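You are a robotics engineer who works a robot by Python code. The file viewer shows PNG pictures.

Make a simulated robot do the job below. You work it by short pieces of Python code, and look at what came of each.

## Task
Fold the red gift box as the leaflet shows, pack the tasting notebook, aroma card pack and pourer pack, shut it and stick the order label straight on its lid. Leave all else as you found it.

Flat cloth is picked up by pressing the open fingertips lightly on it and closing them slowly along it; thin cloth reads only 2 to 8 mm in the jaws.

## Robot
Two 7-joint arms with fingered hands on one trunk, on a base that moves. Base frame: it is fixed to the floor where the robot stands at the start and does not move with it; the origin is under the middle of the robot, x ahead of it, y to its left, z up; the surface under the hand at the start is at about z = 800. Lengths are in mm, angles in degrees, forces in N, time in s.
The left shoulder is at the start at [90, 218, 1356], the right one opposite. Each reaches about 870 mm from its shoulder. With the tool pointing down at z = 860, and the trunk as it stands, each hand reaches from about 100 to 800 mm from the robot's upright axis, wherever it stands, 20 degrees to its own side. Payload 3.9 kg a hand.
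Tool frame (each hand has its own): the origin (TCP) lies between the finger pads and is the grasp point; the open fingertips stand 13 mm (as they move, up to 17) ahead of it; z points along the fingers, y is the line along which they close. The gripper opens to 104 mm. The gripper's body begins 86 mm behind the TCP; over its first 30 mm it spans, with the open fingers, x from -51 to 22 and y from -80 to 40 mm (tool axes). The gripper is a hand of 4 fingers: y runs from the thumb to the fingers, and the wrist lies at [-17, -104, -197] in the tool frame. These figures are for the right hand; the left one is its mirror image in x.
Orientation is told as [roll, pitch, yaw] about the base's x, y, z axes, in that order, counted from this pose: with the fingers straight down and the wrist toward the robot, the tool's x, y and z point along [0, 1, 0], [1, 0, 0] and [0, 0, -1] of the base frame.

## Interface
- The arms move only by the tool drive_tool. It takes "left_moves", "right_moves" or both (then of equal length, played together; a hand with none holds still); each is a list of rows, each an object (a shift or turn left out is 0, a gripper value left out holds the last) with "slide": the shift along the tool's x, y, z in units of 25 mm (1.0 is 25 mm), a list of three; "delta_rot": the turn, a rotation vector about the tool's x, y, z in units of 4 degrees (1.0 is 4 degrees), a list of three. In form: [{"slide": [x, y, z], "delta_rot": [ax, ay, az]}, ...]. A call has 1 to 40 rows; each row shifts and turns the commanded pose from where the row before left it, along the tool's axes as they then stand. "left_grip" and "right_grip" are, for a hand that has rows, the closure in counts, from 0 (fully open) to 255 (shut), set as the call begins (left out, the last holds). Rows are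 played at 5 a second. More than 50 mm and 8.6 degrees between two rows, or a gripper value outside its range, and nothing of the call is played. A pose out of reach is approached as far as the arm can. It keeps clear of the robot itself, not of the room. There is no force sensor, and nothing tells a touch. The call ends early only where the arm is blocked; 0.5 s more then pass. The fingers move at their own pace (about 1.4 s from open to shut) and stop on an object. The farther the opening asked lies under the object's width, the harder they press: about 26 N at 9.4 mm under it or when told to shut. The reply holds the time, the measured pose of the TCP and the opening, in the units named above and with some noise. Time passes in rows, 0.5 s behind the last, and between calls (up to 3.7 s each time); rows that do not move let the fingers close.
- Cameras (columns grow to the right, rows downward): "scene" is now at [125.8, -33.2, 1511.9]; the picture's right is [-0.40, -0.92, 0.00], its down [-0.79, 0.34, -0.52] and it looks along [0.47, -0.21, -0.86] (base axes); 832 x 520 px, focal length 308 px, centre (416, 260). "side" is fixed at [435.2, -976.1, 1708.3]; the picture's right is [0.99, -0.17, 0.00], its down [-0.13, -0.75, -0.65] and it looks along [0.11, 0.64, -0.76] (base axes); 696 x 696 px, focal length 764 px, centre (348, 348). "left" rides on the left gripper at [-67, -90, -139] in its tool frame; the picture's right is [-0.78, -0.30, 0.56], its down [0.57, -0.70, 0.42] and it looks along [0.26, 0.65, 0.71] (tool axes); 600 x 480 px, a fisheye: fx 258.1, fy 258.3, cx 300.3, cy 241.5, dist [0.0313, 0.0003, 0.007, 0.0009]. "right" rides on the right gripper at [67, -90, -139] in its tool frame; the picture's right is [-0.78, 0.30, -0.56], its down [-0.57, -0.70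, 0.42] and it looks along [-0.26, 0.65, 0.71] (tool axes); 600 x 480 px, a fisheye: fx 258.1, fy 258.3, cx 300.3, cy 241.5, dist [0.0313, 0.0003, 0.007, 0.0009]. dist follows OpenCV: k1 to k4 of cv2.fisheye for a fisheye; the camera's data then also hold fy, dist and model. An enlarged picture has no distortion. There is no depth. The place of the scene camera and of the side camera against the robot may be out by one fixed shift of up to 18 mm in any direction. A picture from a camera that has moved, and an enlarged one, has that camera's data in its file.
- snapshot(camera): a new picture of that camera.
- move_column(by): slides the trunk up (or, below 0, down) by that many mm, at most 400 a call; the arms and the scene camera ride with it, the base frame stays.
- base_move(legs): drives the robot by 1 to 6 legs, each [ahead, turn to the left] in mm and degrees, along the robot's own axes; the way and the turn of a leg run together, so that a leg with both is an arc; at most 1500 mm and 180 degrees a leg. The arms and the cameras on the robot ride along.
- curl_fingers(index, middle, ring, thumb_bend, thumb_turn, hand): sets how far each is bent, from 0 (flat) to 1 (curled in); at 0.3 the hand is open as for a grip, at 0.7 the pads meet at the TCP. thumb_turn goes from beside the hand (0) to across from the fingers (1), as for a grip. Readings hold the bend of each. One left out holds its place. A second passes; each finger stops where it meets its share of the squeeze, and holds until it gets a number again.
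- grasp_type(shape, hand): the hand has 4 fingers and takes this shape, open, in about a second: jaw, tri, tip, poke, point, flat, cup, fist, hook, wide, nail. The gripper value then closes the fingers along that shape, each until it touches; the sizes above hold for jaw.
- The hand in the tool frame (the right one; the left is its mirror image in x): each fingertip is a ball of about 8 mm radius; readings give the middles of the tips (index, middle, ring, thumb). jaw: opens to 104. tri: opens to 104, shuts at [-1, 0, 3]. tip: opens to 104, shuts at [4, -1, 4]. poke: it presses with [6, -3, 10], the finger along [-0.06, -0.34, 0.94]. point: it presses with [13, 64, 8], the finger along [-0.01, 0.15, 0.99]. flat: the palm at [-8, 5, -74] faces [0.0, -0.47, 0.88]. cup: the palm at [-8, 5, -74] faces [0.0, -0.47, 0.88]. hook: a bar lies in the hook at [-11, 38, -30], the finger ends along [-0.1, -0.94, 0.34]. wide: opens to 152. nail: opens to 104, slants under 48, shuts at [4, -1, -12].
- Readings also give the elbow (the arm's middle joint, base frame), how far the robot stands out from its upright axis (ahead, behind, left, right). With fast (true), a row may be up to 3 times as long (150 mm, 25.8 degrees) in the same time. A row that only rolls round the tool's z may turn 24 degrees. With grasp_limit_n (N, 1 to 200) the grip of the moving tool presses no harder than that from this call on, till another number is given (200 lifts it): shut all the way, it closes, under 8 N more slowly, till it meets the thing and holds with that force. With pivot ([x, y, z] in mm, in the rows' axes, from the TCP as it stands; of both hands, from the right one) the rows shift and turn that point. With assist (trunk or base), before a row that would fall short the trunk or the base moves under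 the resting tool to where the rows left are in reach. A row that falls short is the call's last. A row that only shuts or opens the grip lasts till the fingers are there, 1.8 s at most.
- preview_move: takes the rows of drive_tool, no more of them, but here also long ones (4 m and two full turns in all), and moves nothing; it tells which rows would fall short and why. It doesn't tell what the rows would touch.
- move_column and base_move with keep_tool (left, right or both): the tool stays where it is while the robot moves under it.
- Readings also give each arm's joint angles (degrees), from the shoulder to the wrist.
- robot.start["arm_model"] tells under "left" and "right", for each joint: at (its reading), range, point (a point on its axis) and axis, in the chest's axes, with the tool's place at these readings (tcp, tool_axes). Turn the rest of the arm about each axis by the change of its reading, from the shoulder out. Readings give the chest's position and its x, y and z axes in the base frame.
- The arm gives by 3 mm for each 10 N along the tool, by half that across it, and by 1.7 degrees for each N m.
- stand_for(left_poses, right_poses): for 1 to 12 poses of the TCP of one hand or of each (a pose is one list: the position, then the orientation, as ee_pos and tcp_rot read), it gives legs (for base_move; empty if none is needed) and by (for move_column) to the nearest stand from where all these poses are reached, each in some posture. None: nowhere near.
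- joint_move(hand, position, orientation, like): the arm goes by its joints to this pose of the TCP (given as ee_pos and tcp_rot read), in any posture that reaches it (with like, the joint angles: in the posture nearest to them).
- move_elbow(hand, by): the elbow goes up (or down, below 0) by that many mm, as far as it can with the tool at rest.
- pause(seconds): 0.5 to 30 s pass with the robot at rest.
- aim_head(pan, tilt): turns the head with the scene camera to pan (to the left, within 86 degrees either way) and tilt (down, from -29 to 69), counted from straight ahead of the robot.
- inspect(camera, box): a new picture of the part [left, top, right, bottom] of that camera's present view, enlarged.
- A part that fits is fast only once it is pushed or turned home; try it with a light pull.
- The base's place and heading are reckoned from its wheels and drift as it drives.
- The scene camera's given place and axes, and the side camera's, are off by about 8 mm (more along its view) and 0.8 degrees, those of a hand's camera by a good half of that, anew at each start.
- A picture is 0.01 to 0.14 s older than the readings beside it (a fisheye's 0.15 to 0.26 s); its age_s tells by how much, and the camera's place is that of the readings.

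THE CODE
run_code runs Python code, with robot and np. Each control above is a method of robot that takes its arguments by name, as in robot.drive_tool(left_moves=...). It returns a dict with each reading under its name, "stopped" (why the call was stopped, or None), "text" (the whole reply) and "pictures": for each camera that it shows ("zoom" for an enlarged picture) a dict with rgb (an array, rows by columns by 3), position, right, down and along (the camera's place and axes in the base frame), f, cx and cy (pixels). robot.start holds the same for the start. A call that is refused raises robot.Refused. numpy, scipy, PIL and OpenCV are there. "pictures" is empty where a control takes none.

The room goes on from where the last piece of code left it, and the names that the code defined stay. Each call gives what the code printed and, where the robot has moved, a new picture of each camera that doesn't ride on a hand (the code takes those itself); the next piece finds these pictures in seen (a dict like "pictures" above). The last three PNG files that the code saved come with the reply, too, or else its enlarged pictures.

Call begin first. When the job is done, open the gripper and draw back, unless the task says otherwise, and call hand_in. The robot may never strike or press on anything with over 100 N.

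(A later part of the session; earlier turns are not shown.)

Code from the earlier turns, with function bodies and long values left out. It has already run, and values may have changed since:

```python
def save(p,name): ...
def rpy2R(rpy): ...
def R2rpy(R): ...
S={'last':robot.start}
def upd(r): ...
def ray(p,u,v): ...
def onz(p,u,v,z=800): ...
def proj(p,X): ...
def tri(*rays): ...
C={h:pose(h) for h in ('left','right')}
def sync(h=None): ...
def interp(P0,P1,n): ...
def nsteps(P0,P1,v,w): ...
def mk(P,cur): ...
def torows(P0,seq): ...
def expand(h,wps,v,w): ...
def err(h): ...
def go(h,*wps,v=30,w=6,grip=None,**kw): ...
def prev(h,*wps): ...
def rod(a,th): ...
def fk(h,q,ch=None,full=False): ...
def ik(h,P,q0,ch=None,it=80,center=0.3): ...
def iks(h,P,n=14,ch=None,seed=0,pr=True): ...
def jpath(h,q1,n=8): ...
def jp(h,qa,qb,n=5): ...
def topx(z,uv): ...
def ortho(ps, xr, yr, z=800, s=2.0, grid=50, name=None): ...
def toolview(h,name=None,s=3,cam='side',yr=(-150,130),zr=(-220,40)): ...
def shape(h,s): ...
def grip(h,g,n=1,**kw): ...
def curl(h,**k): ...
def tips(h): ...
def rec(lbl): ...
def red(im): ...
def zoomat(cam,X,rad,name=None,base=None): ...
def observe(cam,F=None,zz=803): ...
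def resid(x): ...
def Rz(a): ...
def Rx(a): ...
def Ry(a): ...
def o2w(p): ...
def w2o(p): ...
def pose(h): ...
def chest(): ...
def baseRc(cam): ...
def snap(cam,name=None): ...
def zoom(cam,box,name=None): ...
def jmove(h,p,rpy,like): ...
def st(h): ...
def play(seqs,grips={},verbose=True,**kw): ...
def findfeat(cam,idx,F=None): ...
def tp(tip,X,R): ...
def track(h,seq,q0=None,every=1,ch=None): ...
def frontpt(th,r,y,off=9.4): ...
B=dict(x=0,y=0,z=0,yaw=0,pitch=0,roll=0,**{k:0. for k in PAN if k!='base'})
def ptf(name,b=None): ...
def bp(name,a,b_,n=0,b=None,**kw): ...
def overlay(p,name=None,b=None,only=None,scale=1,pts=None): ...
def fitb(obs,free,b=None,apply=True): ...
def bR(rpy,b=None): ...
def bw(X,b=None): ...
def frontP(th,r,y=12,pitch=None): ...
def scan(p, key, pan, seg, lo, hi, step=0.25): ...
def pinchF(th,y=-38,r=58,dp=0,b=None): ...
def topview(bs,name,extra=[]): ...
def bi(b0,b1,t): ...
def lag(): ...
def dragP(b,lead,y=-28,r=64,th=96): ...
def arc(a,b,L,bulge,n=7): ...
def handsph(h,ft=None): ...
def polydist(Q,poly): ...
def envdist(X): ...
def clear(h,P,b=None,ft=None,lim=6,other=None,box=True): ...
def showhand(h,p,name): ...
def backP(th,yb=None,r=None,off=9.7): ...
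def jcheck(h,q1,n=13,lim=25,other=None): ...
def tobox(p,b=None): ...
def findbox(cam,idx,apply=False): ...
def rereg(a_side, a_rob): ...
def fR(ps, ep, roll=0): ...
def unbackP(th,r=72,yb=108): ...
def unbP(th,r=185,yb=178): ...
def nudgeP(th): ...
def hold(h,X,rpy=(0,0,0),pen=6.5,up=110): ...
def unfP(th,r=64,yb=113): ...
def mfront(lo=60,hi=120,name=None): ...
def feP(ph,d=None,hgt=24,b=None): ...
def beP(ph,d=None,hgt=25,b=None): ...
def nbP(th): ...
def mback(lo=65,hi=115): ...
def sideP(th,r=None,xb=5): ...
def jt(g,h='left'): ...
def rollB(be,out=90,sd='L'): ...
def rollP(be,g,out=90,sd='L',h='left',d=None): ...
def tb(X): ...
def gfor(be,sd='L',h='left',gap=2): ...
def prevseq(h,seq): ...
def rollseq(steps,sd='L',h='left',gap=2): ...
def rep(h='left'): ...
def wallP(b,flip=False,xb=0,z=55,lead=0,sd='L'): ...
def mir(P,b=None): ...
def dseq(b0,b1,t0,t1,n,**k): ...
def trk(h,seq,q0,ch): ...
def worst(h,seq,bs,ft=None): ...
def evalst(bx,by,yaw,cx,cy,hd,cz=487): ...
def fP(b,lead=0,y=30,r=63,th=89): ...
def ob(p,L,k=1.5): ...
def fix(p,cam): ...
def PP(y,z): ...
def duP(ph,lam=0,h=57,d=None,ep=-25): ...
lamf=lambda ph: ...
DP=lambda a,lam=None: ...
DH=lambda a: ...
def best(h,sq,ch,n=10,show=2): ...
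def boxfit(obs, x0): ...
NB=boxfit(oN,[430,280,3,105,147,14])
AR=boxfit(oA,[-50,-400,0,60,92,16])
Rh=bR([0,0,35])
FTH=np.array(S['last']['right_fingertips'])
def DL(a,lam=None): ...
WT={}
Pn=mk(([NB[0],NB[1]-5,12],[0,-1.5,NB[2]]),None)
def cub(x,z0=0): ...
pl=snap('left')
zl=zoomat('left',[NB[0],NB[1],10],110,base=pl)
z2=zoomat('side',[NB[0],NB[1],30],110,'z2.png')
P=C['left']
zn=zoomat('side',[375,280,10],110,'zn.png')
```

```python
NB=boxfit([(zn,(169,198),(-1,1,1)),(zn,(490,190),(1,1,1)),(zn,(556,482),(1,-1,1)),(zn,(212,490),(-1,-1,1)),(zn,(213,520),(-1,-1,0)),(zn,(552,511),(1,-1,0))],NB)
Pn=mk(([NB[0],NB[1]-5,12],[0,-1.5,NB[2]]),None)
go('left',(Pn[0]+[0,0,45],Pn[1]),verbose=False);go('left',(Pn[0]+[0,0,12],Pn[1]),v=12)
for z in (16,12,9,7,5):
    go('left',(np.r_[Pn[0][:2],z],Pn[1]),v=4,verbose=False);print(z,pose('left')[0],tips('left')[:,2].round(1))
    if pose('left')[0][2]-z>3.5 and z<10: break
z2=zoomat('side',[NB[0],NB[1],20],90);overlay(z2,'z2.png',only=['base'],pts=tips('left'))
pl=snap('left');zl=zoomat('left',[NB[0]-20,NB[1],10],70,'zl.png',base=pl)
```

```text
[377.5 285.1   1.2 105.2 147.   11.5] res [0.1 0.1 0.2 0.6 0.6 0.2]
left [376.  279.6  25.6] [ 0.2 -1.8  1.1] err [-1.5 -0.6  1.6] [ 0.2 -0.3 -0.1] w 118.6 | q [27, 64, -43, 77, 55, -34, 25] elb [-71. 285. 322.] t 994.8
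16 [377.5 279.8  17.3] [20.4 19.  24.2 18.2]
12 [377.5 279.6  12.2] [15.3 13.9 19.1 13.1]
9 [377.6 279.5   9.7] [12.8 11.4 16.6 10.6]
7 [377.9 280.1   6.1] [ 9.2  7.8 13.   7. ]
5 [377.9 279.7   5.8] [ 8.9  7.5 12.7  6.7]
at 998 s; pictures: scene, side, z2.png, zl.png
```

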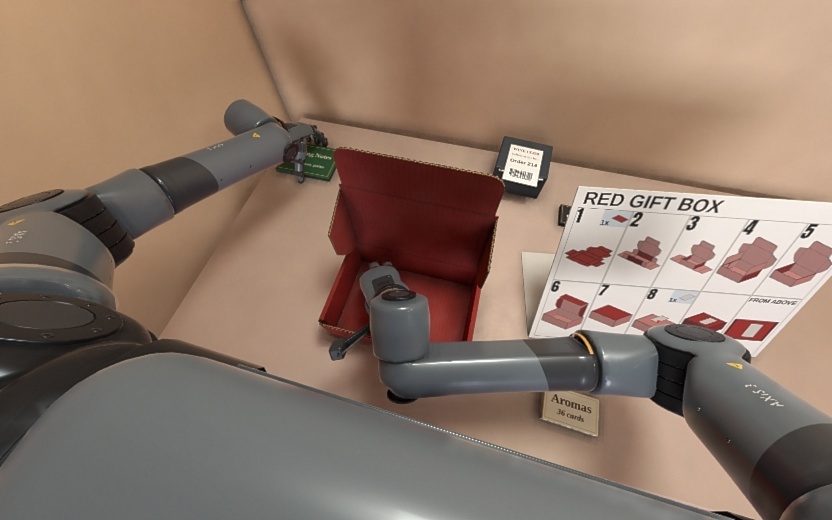

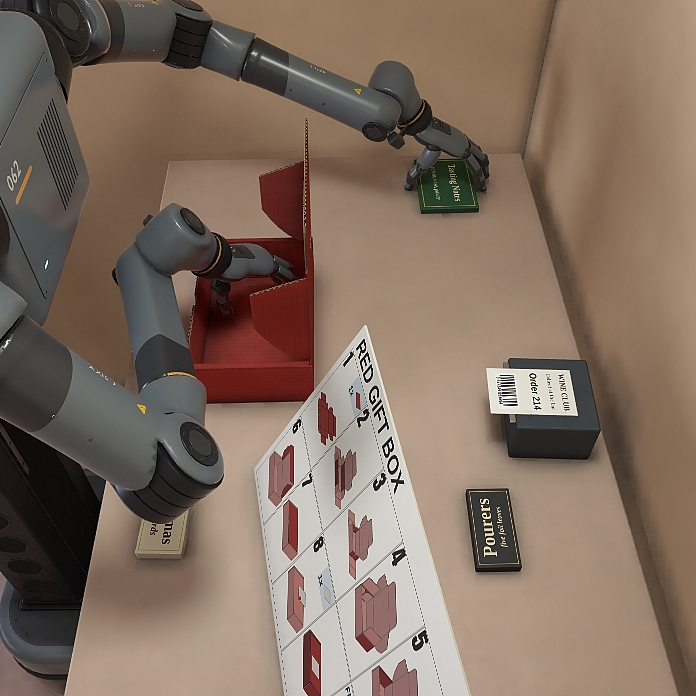

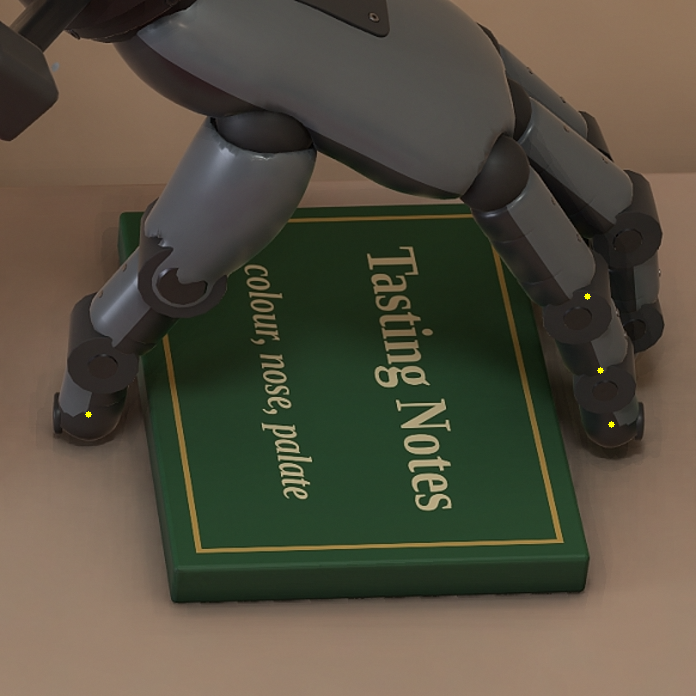

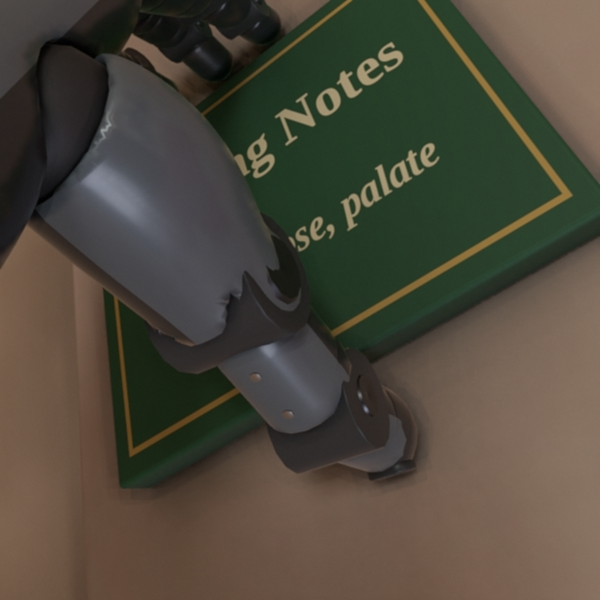

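```python
go('left',(np.r_[Pn[0][:2],6.5],Pn[1]),v=4,verbose=False)
grip('left',105,n=3,grasp_limit_n=16);print(S['last']['left_gripper_width'],tips('left').round(1).tolist(),err('left'))
z2=zoomat('side',[NB[0],NB[1],20],90,'z2.png')
if S['last']['left_gripper_width']>98:
    P=C['left'];go('left',(P[0]+[0,0,25],P[1]),v=4);print(S['last']['left_gripper_width'],tips('left').round(1).tolist())
    upd(robot.pause(seconds=1.5));print(S['last']['left_gripper_width'])
    z3=zoomat('side',[NB[0],NB[1],20],90,'z3.png')
```

```text
105.5 [[436.5, 268.7, 7.7], [436.7, 290.7, 7.5], [434.6, 315.8, 9.6], [319.1, 278.2, 6.3]] (array([ 0.8, -1. ,  3.1]), array([ 0.2, -0.5,  0. ]))
left [377.9 280.3  33. ] [ 0.1 -1.5  1.1] err [0.4 0.1 1.5] [ 0.1  0.  -0.1] w 96.2 | q [27, 64, -43, 78, 56, -36, 25] elb [-73. 286. 324.] t 1001.8
96.2 [[436.1, 269.8, 30.6], [436.3, 291.8, 30.4], [435.1, 317.1, 35.2], [318.5, 279.2, 30.1]]
93.0
at 1003 s; pictures: scene, side, z2.png, z3.png
```

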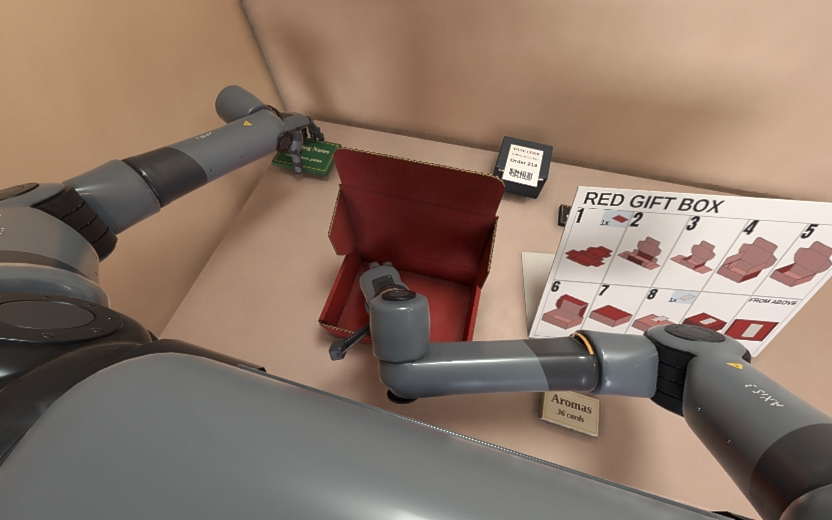

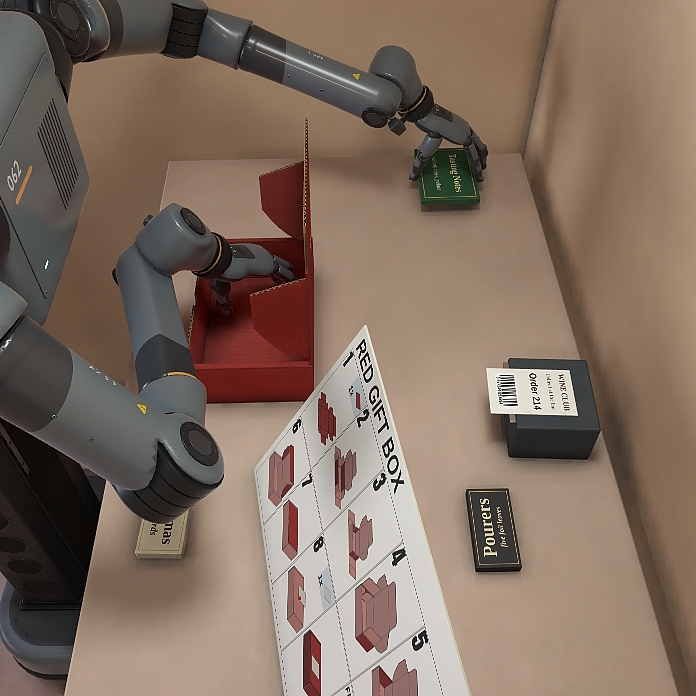

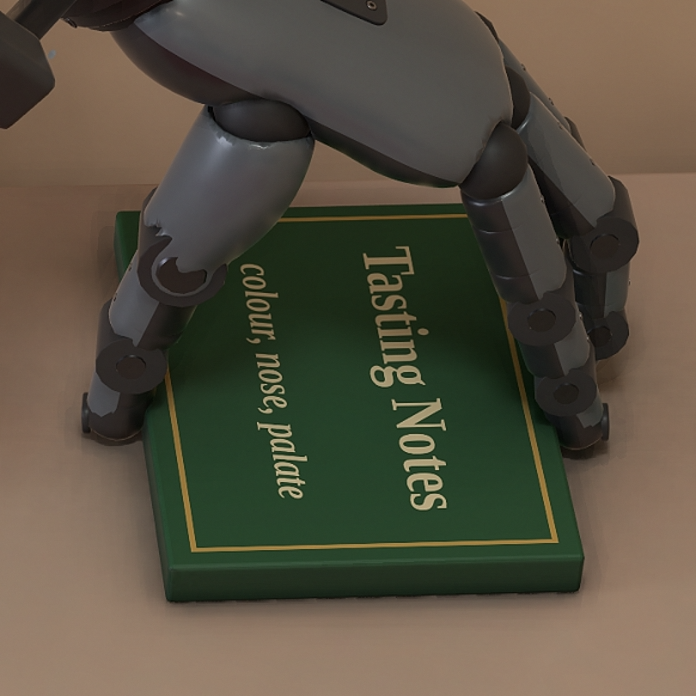

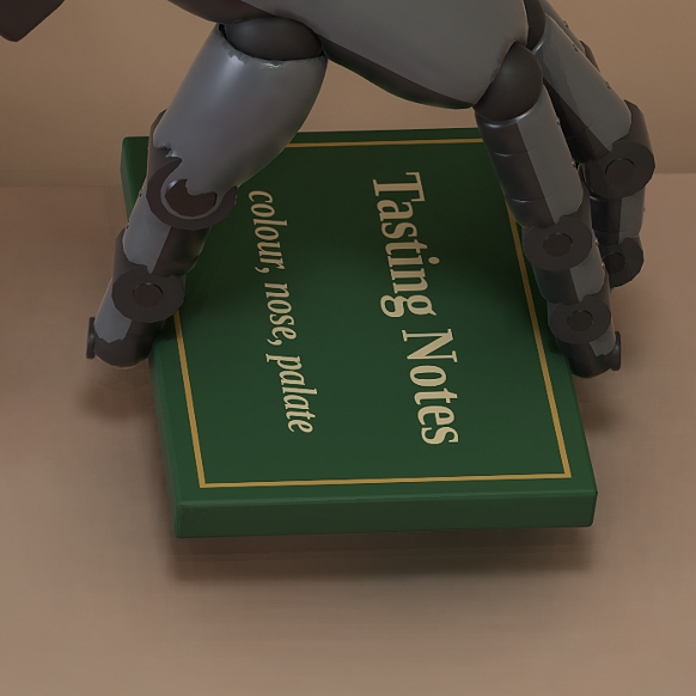

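```python
for i in range(3):
    upd(robot.pause(seconds=2));print(S['last']['left_gripper_width'],S['last']['left_fingertips'],S['last']['left_bend'])
z4=zoomat('side',[NB[0],NB[1],20],90,'z4.png')
pl=snap('left','l.png');zl=zoomat('left',[NB[0]+20,NB[1]-20,30],70,'zl.png',base=pl)
```

```text
96.5 [[-12.7, 57.0, 3.3], [10.7, 57.1, 4.1], [35.3, 57.1, -0.3], [-0.8, -59.6, 1.3]] [0.32, 0.32, 0.32, 0.36, 0.97]
95.9 [[-12.7, 57.0, 3.3], [10.7, 57.1, 4.1], [35.2, 57.6, 1.0], [-0.1, -60.0, 1.8]] [0.32, 0.32, 0.32, 0.36, 0.98]
95.8 [[-12.7, 57.0, 3.3], [10.7, 57.1, 4.1], [35.2, 57.6, 1.0], [-0.1, -60.0, 1.8]] [0.32, 0.32, 0.32, 0.36, 0.97]
at 1009 s; pictures: scene, side, z4.png, l.png, zl.png
```

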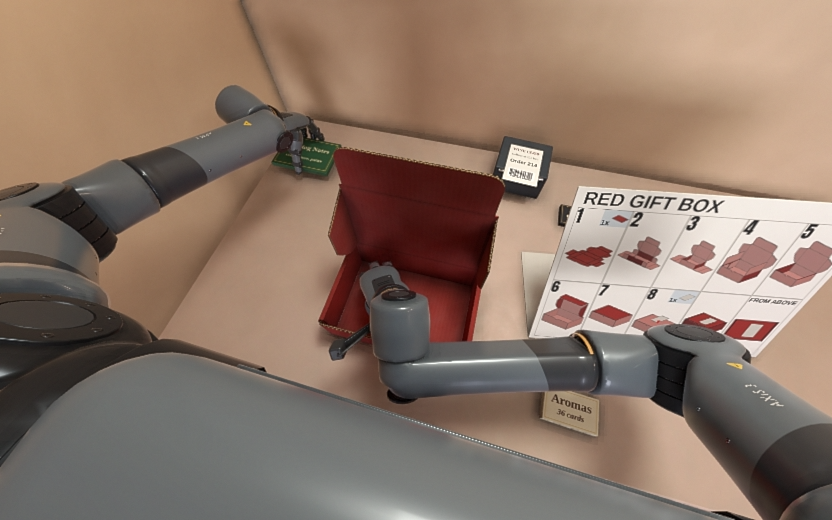

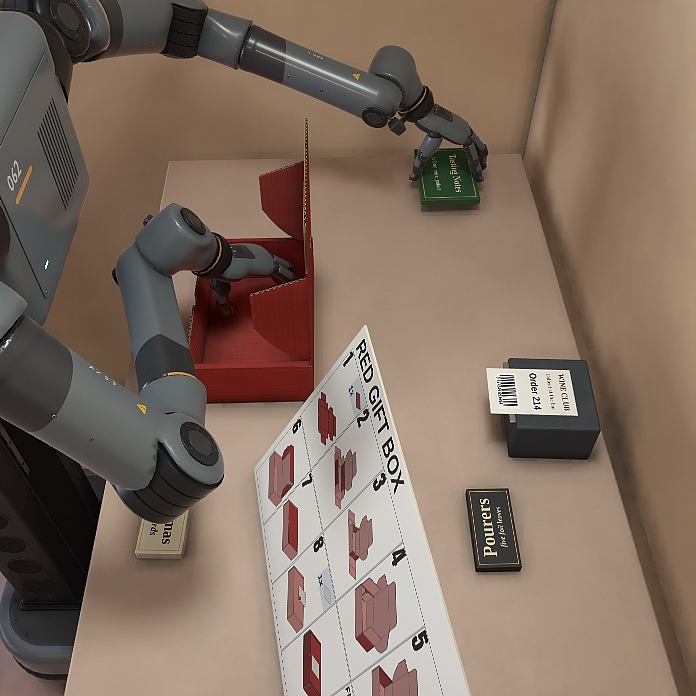

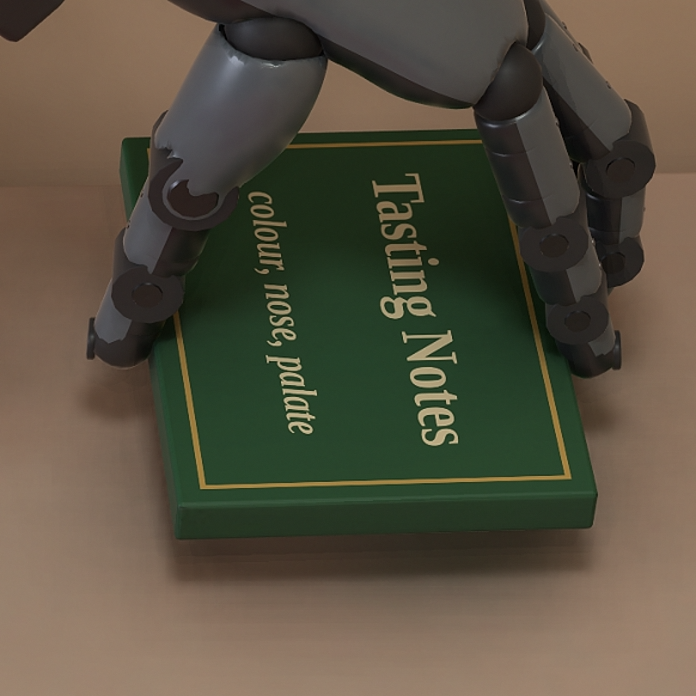

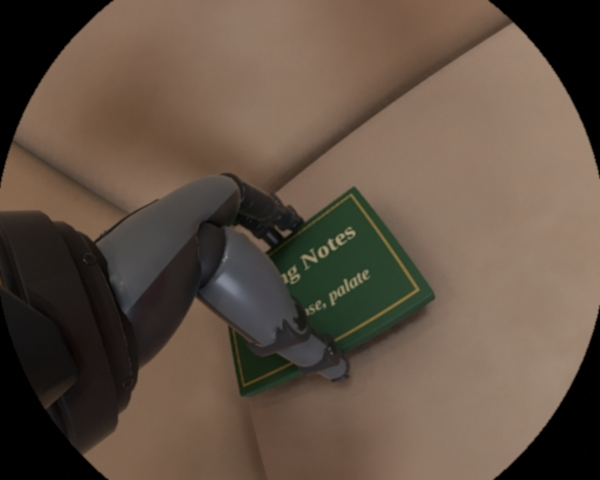

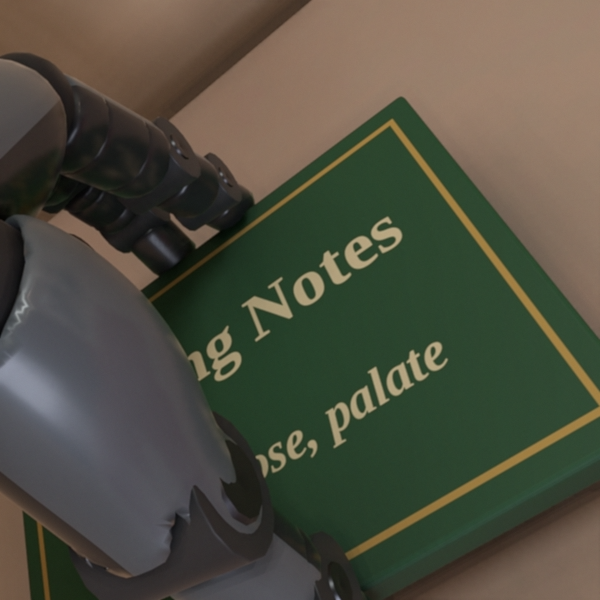

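```python
r=upd(robot.base_move(legs=[[-210,0]],keep_tool='right'));print(r['stopped']);sync();st('left');st('right')
r=upd(robot.move_column(by=55,keep_tool='both'));sync();print(chest()[0])
W=[(bw([-18,40,135]),Rh),([-30,-200,140],[0,0,20]),([AR[0],AR[1]-20,130],[0,0,AR[2]])]
seq=expand('right',W,28,6);cl=[c for c in [clear('right',s,ft=FTH,lim=8) for s in seq] if c];print(cl);track('right',seq,every=5)
play({'right':seq})
Rn=bR([0,-1.5,0]);yb=-5
W=[([100,240,35],Rn),([-30,215,40],Rn),([-35,190,120],Rn),(bw([-85,yb,120]),Rn),(bw([0,yb,120]),Rn),(bw([0,yb,14]),Rn)]
seq=expand('left',W,20,6);FTN=np.array(S['last']['left_fingertips']);print([c for c in [clear('left',s,ft=FTN,lim=8) for s in seq] if c]);track('left',seq,every=6)
z2=zoomat('side',bw([0,100,60]),260);overlay(z2,'z2o.png',scale=1.5,pts=np.vstack([tips('left'),tips('right')]))
ps=snap('scene');za=zoomat('scene',bw([0,0,60]),200,base=ps);overlay(za,'za.png',scale=1.5)
```

```text
None
left [163.7 282.   33.7] [ 0.1 -1.6  1.3] err [0. 0. 0.] [0. 0. 0.] w 95.0 | q [27, 64, -43, 78, 56, -36, 24] elb [-285.  286.  323.] t 1014.7
right [ 35.8 -26.1  27.7] [ 0.2  0.  35.1] err [0. 0. 0.] [0. 0. 0.] w 86.2 | q [53, 18, -80, 89, 23, -57, 59] elb [-163. -430.  266.] t 1014.7
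[-482.5 -179.   486.4]
[{'ring/duR': 7}]
0 [ 50.  16. -80.  85.  20. -55.  58.] e0 mg39 el [-174. -422.  309.] wr [ -42. -103.  253.]
5 [ 47.  28. -72. 107.  21. -69.  59.] e0 mg37 el [-180. -479.  318.] wr [ -67. -149.  333.]
10 [ 31.  45. -66. 127.  13. -75.  63.] e0 mg17 el [-255. -573.  306.] wr [-122. -252.  337.]
15 [ 11.  63. -51. 136.  10. -69.  67.] e0 mg8 el [-350. -647.  342.] wr [-146. -365.  330.]
18 [ -2.  75. -40. 138.  11. -61.  74.] e0 mg6 el [-397. -676.  392.] wr [-157. -432.  327.]
right [ -48.9 -416.9  129.2] [ 0.3 -0.2 -1.9] err [ 3.1  1.6 -0.8] [ 0.3 -0.2  0.2] w 86.2 | q [17, 87, -61, 138, 10, -55, 89] elb [-353. -686.  455.] t 1020.6
[{'idxtip/table': 4, 'midtip/table': 3, 'ringtip/table': 6, 'thtip/table': 3, 'idxtip/base': 1, 'midtip/base': 0, 'ringtip/base': 4, 'thtip/base': 0}]
0 [ 24.  60. -44.  75.  50. -31.  26.] e0 mg69 el [-291.  275.  352.] wr [ 37. 286. 227.]
6 [  1.  68. -34. 101.  30. -32.  46.] e0 mg43 el [-383.  307.  366.] wr [-65. 246. 231.]
12 [-18.  78. -25. 118.  18. -32.  61.] e0 mg26 el [-439.  325.  417.] wr [-142.  222.  266.]
18 [-13.  82. -28. 131.  16. -45.  69.] e0 mg13 el [-420.  329.  430.] wr [-145.  149.  314.]
24 [  3.  63. -45. 134.   6. -66.  69.] e0 mg10 el [-377.  292.  338.] wr [-145.   34.  314.]
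30 [ 12.  41. -52. 126.  -1. -80.  65.] e0 mg18 el [-334.  213.  262.] wr [-128.  -62.  314.]
36 [ 17.  35. -50. 110.   2. -72.  62.] e0 mg34 el [-303.  186.  255.] wr [-60. -62. 279.]
40 [ 14.  31. -52.  99.  -4. -62.  63.] e0 mg45 el [-317.  169.  240.] wr [-60. -62. 208.]
at 1021 s; pictures: scene, side, z2o.png, za.png
```

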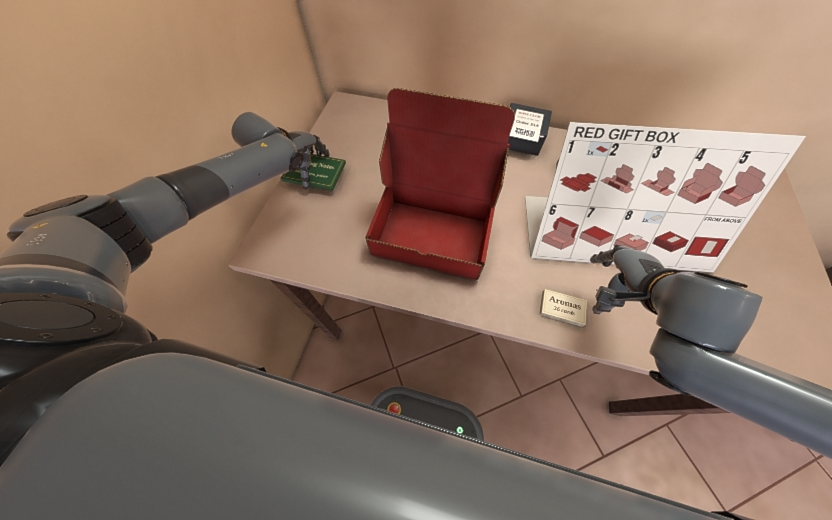

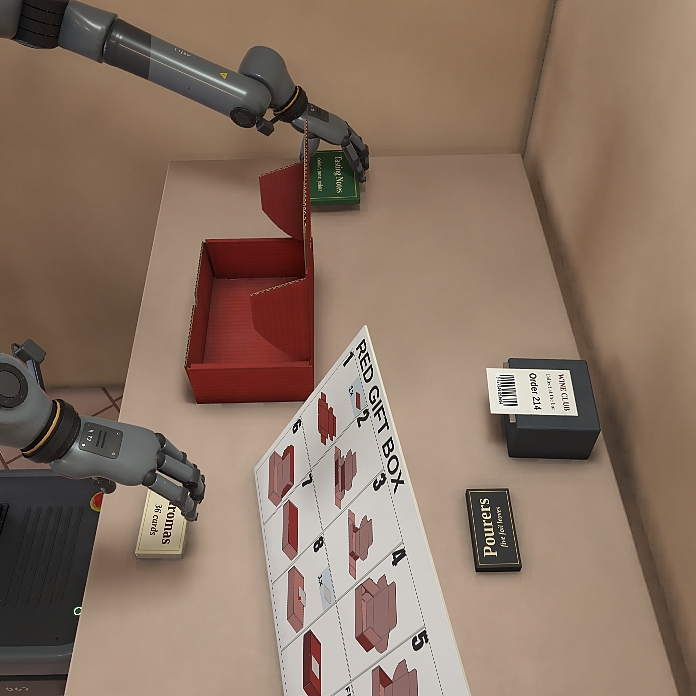

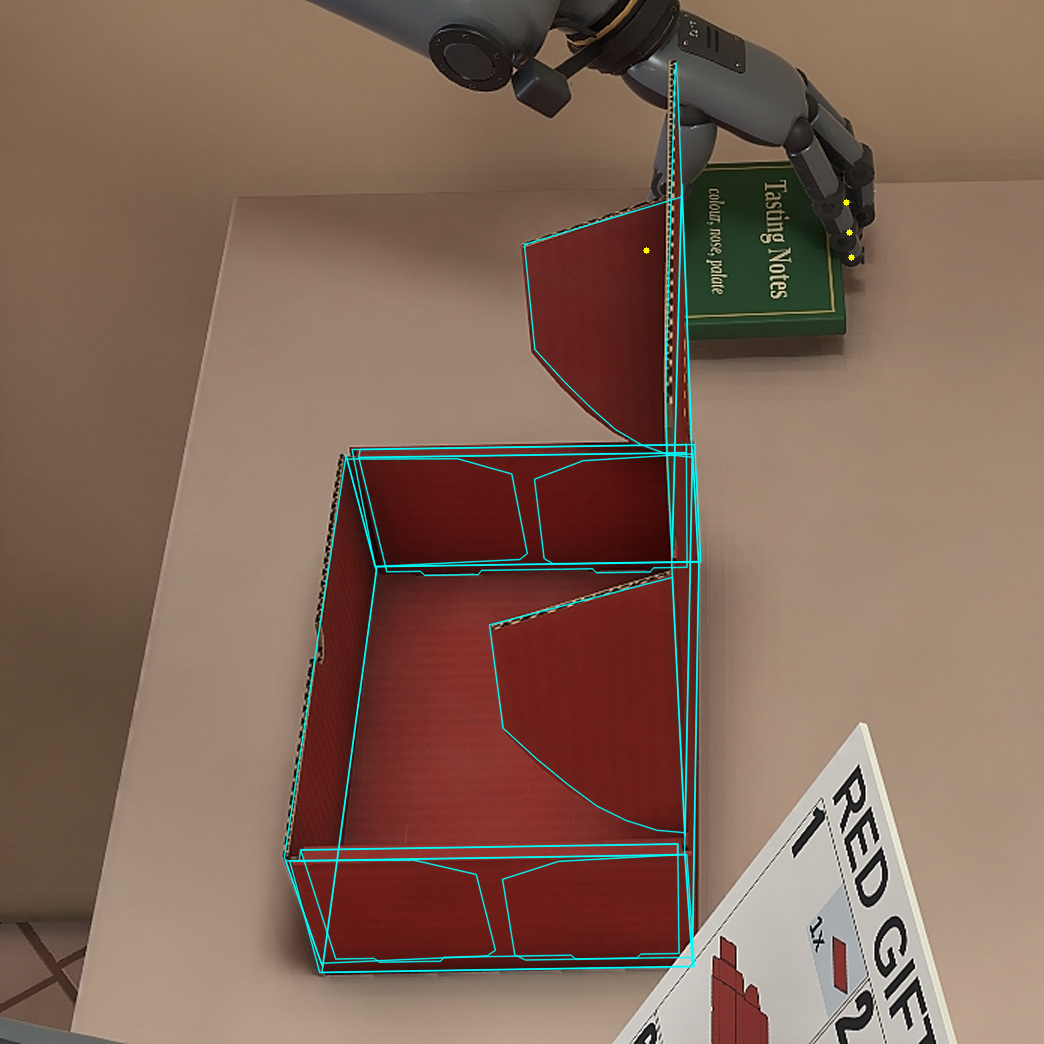

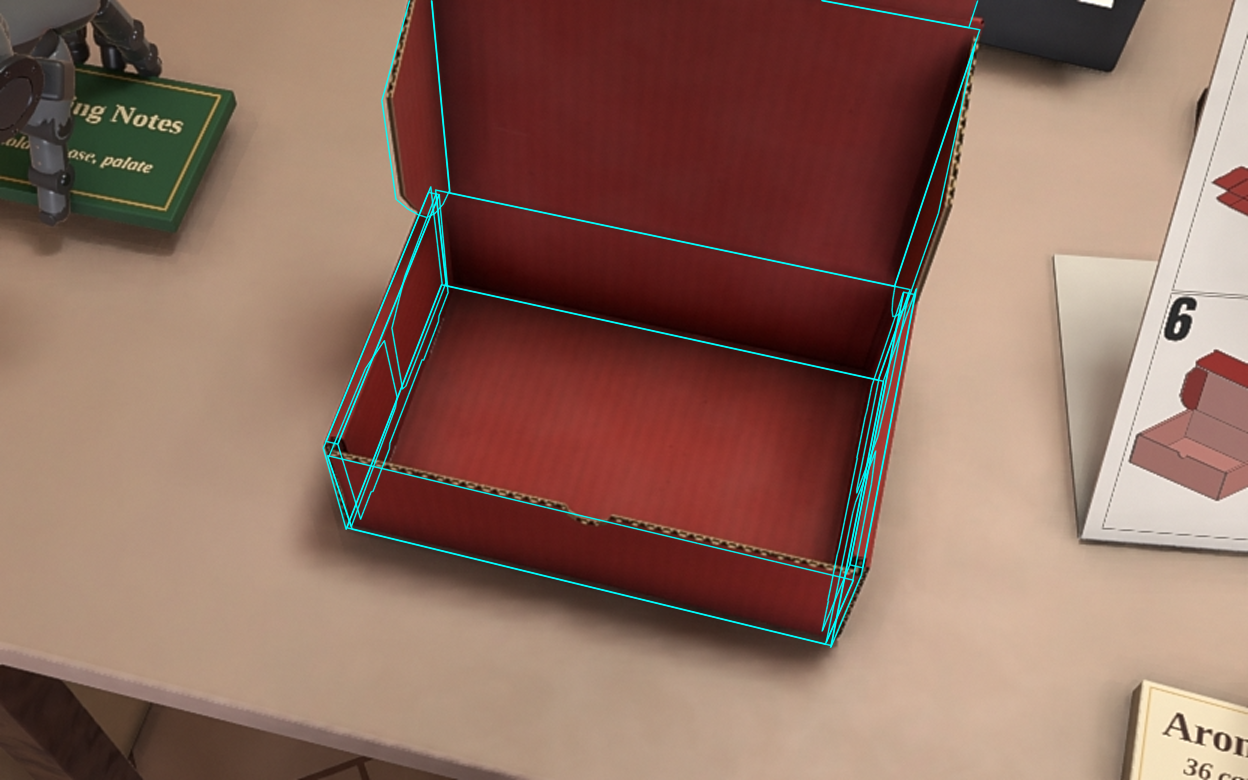

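```python
B.update(x=49.5,yaw=0.3)
Rn=bR([0,-1.5,0])
go('left',([100,240,35],Rn),([-30,215,40],Rn),([-35,190,120],Rn),v=18,verbose=False)
print(S['last']['left_gripper_width']);assert S['last']['left_gripper_width']>91
go('left',(bw([-85,yb,120]),Rn),(bw([0,yb,120]),Rn),v=18)
assert S['last']['left_gripper_width']>91
z2=zoomat('side',bw([0,0,80]),150);overlay(z2,'z2o.png',only=['back','front'],pts=tips('left'))
go('left',(bw([0,yb,35]),Rn),v=12,verbose=False);go('left',(bw([0,yb,14]),Rn),v=5)
z3=zoomat('side',bw([0,0,40]),150,'z3.png')
```

```text
95.9
left [ 50.3 -77.2 118.9] [ 0.  -1.6  0.4] err [ 0.8  1.3 -1.1] [ 0.  -0.1  0.1] w 96.1 | q [20, 38, -50, 115, 6, -76, 63] elb [-289.  198.  265.] t 1030.0
left [ 51.1 -79.5  23.2] [-0.  -3.1  0.4] err [ 1.6 -1.   9.2] [ 0.  -1.6  0.1] w 87.5 | q [17, 34, -55, 100, -4, -62, 68] elb [-308.  182.  251.] t 1033.6
at 1034 s; pictures: scene, side, z2o.png, z3.png
```

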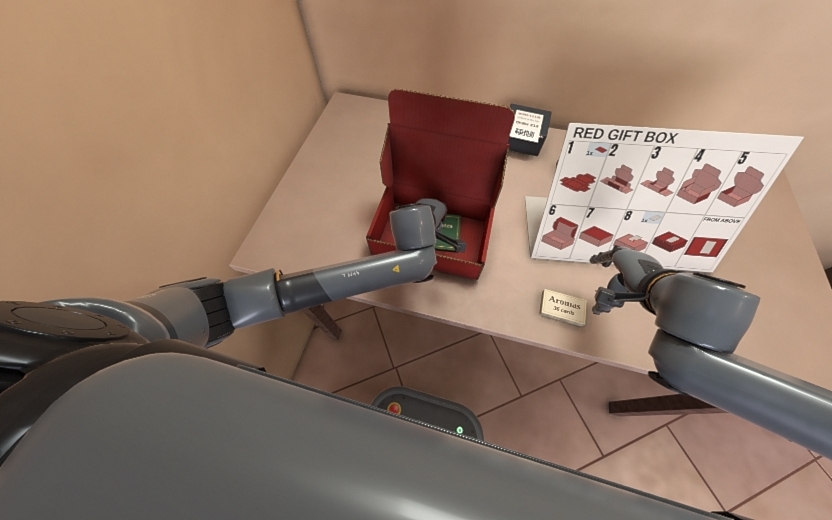

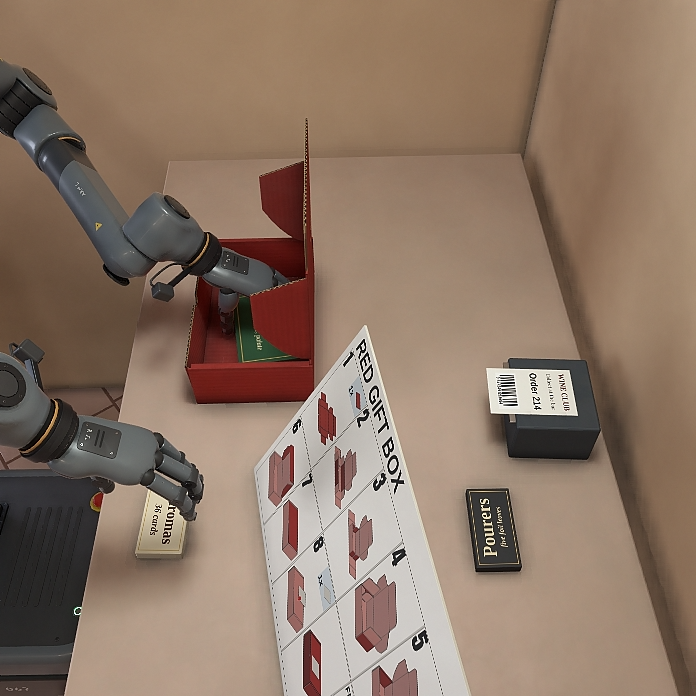

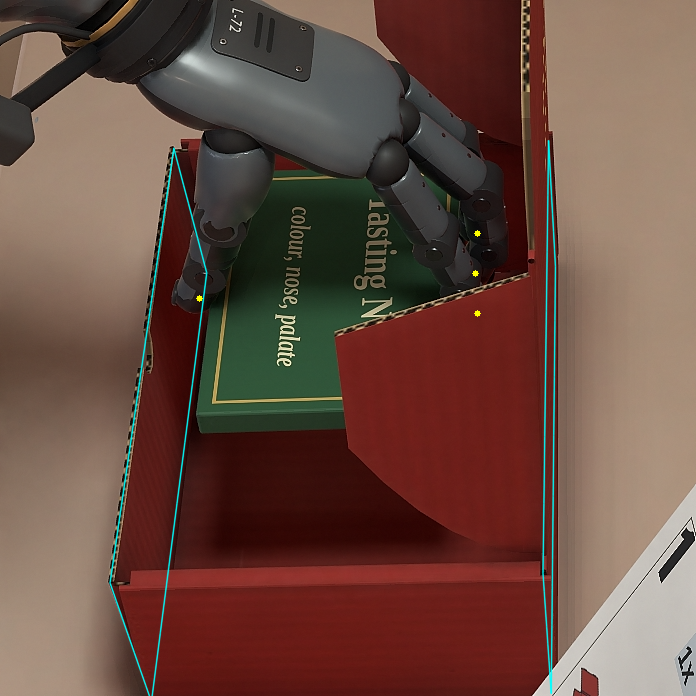

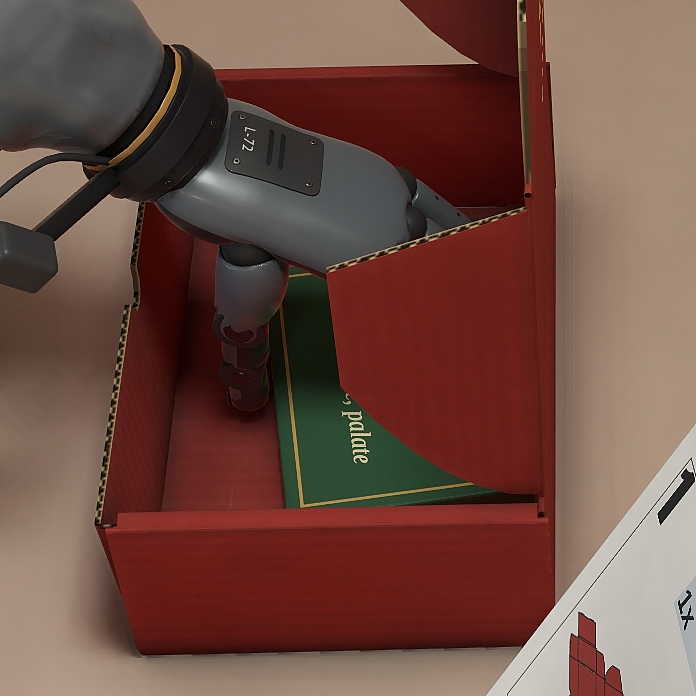

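```python
print(tips('left').round(1).tolist())
go('left',(bw([0,yb,32]),Rn),v=6,verbose=False);go('left',(bw([-10,yb,130]),Rn),v=20)
pl=snap('left');zl=zoomat('left',bw([10,-10,10]),120,'zl.png',base=pl)
go('left',(bw([-90,20,135]),Rn),([-30,180,135],[0,0,-10]),v=25)
ps=snap('scene');za=zoomat('scene',bw([0,0,30]),150,'za.png',base=ps)
z3=zoomat('side',bw([0,0,40]),150,'z3.png')
```

```text
[[101.8, -90.1, 20.8], [99.2, -68.5, 22.6], [104.3, -45.3, 24.3], [1.7, -79.9, 15.3]]
left [ 37.8 -77.2 130. ] [ 0.  -1.5  0.4] err [-1.7  1.3 -0. ] [ 0.  -0.   0.1] w 90.1 | q [20, 39, -50, 119, 6, -78, 64] elb [-298.  204.  271.] t 1036.1
left [-29.3 179.1 135.7] [-0.1 -0.1 -9.9] err [ 0.7 -0.9  0.7] [-0.1 -0.1  0.1] w 90.1 | q [-23, 88, -13, 128, 38, -33, 46] elb [-432.  335.  466.] t 1039.3
at 1039 s; pictures: scene, side, zl.png, za.png, z3.png
```

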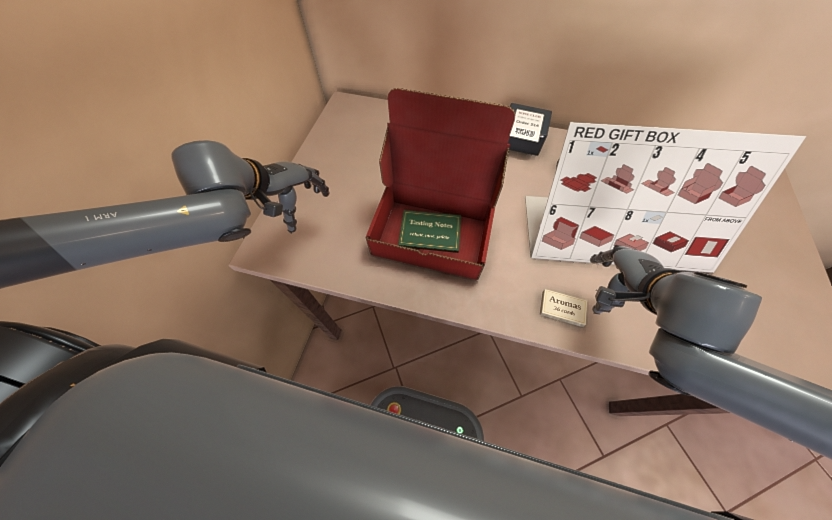

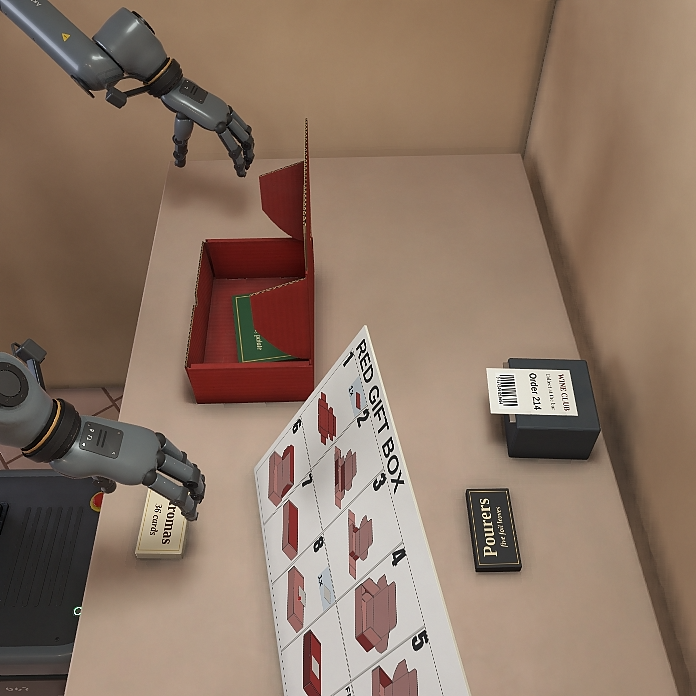

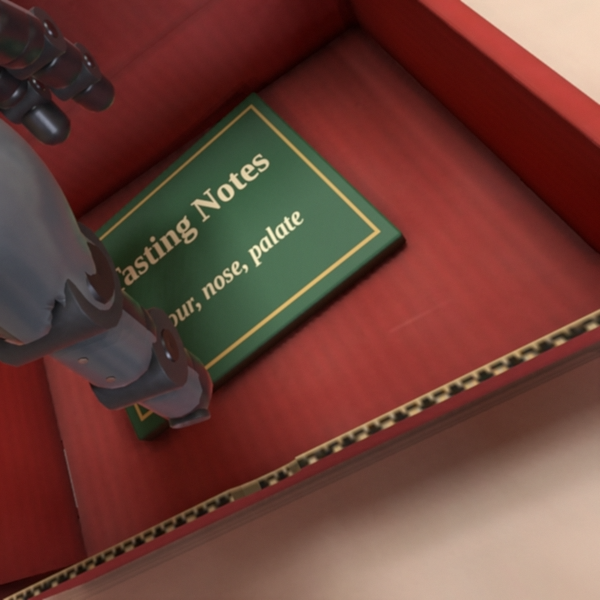

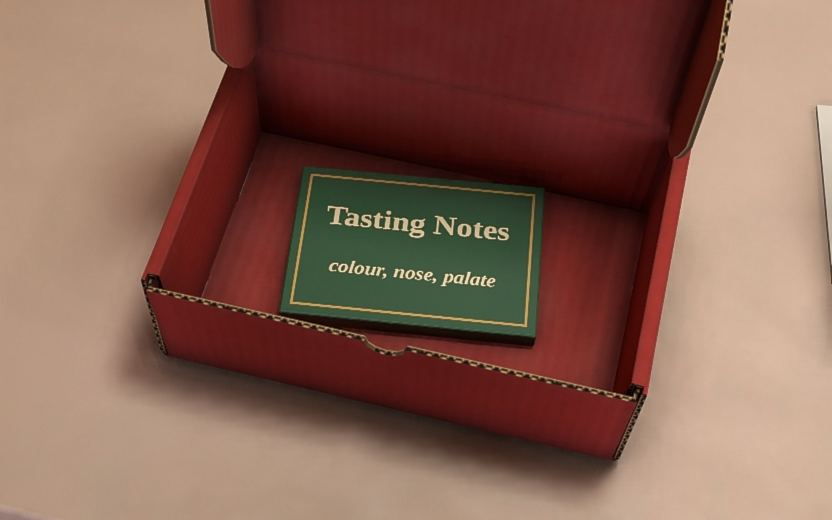

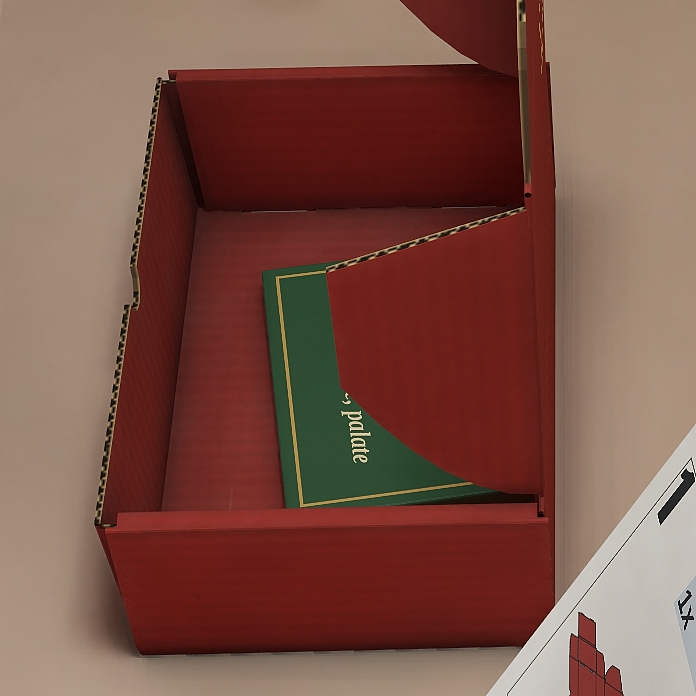

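```python
shape('right','jaw');grip('right',55,n=3,grasp_limit_n=200);print(S['last']['right_gripper_width'],S['last']['right_fingertips'])
Ra=rpy2R([0,0,AR[2]]);pa=np.array([AR[0],AR[1]+4,0])
go('right',(pa+[0,0,45],Ra),v=18)
pr=snap('right');zr=zoomat('right',[AR[0],AR[1],10],80,base=pr);overlay(zr,'zr.png',only=['base'],pts=np.vstack([cub(AR),tips('right')]))
z2=zoomat('side',[AR[0],AR[1],25],90);overlay(z2,'z2.png',only=['base'],pts=tips('right'))
```

```text
81.7 [[11.3, 48.1, 3.6], [-10.4, 48.0, 3.8], [-33.8, 49.0, 1.0], [0.1, -48.8, 2.5]]
right [ -49.6 -395.2   44.8] [ 0.2 -0.2 -1.9] err [ 2.4 -0.6 -0.2] [ 0.2 -0.2  0.2] w 82.6 | q [15, 72, -68, 125, -2, -55, 90] elb [-348. -665.  380.] t 1043.2
at 1043 s; pictures: scene, side, zr.png, z2.png
```

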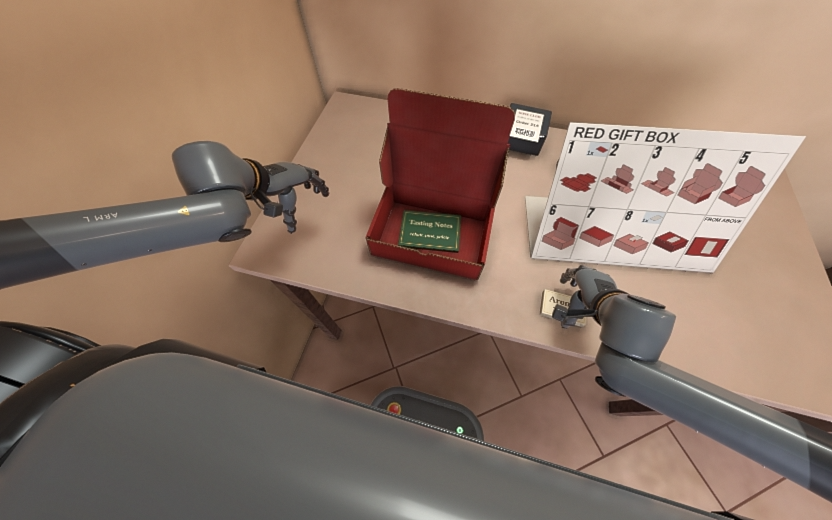

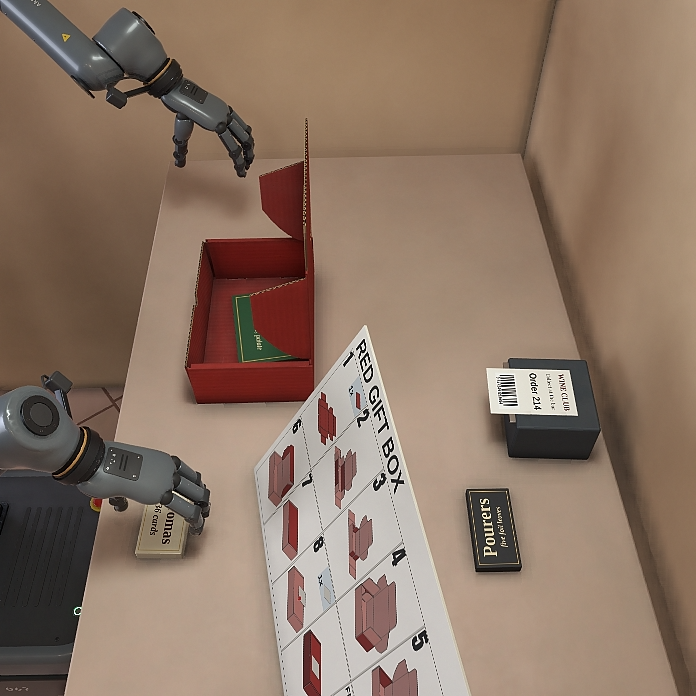

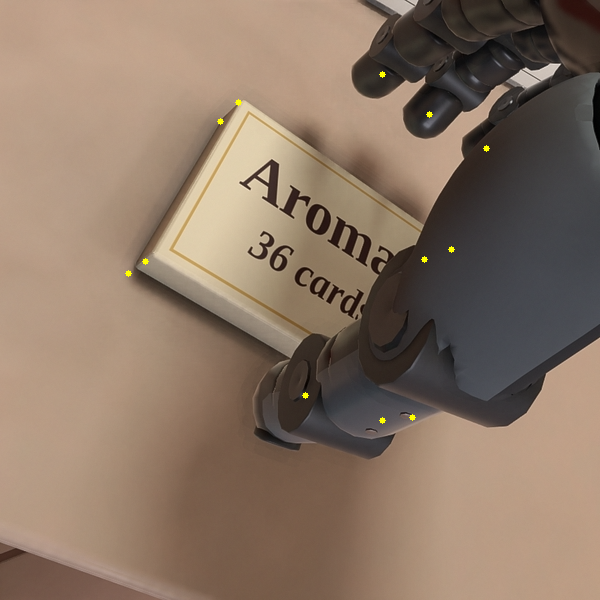

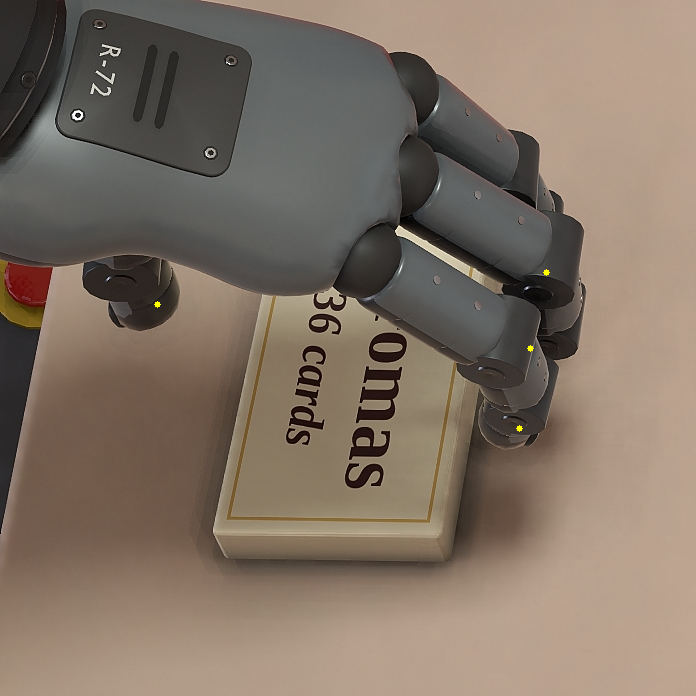

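```python
rereg((np.array([0.,0]),0),(np.array([2.3,0]),0))
go('right',(pa+[0,0,22],Ra),v=10,verbose=False)
for z in (15,12.5,11):
    go('right',(pa+[0,0,z],Ra),v=4,verbose=False);print(z,pose('right')[0],tips('right')[:,2].round(1))
    if tips('right')[:,2].min()<8.3: break
grip('right',150,n=3,grasp_limit_n=16);print(S['last']['right_gripper_width'],tips('right').round(1).tolist(),err('right'))
P=C['right'];go('right',(P[0]+[0,0,25],P[1]),v=5);print(S['last']['right_gripper_width'])
upd(robot.pause(seconds=1.5));print(S['last']['right_gripper_width'],S['last']['right_fingertips'])
pr=snap('right');zr=zoomat('right',[AR[0],AR[1],30],80,'zr.png',base=pr)
z2=zoomat('side',[AR[0],AR[1],25],90,'z2.png')
```

```text
corrected [2.3 0.  0. ] 0
15 [ -53.6 -393.3   15.1] [11.4 11.3 14.3 12.7]
12.5 [ -52.7 -394.2   12.1] [ 8.4  8.3 11.3  9.7]
11 [ -52.5 -394.2   11.8] [ 8.2  8.1 11.   9.3]
51.8 [[-19.7, -385.3, 7.3], [-19.6, -406.1, 9.2], [-20.7, -427.6, 11.1], [-90.0, -392.4, 9.4]] (array([-1.6,  0.4,  0.8]), array([-0.4,  0.1,  0.3]))
right [ -53.5 -393.6   35.7] [-0.4  0.1 -1.8] err [-1.5  0.9 -0.3] [-0.4  0.1  0.3] w 51.4 | q [14, 70, -67, 123, -3, -56, 89] elb [-347. -658.  369.] t 1048.6
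51.4
51.3 [[9.9, 33.6, 4.4], [-10.8, 33.6, 4.1], [-32.3, 33.0, 1.0], [0.6, -36.1, 2.1]]
at 1050 s; pictures: scene, side, zr.png, z2.png
```

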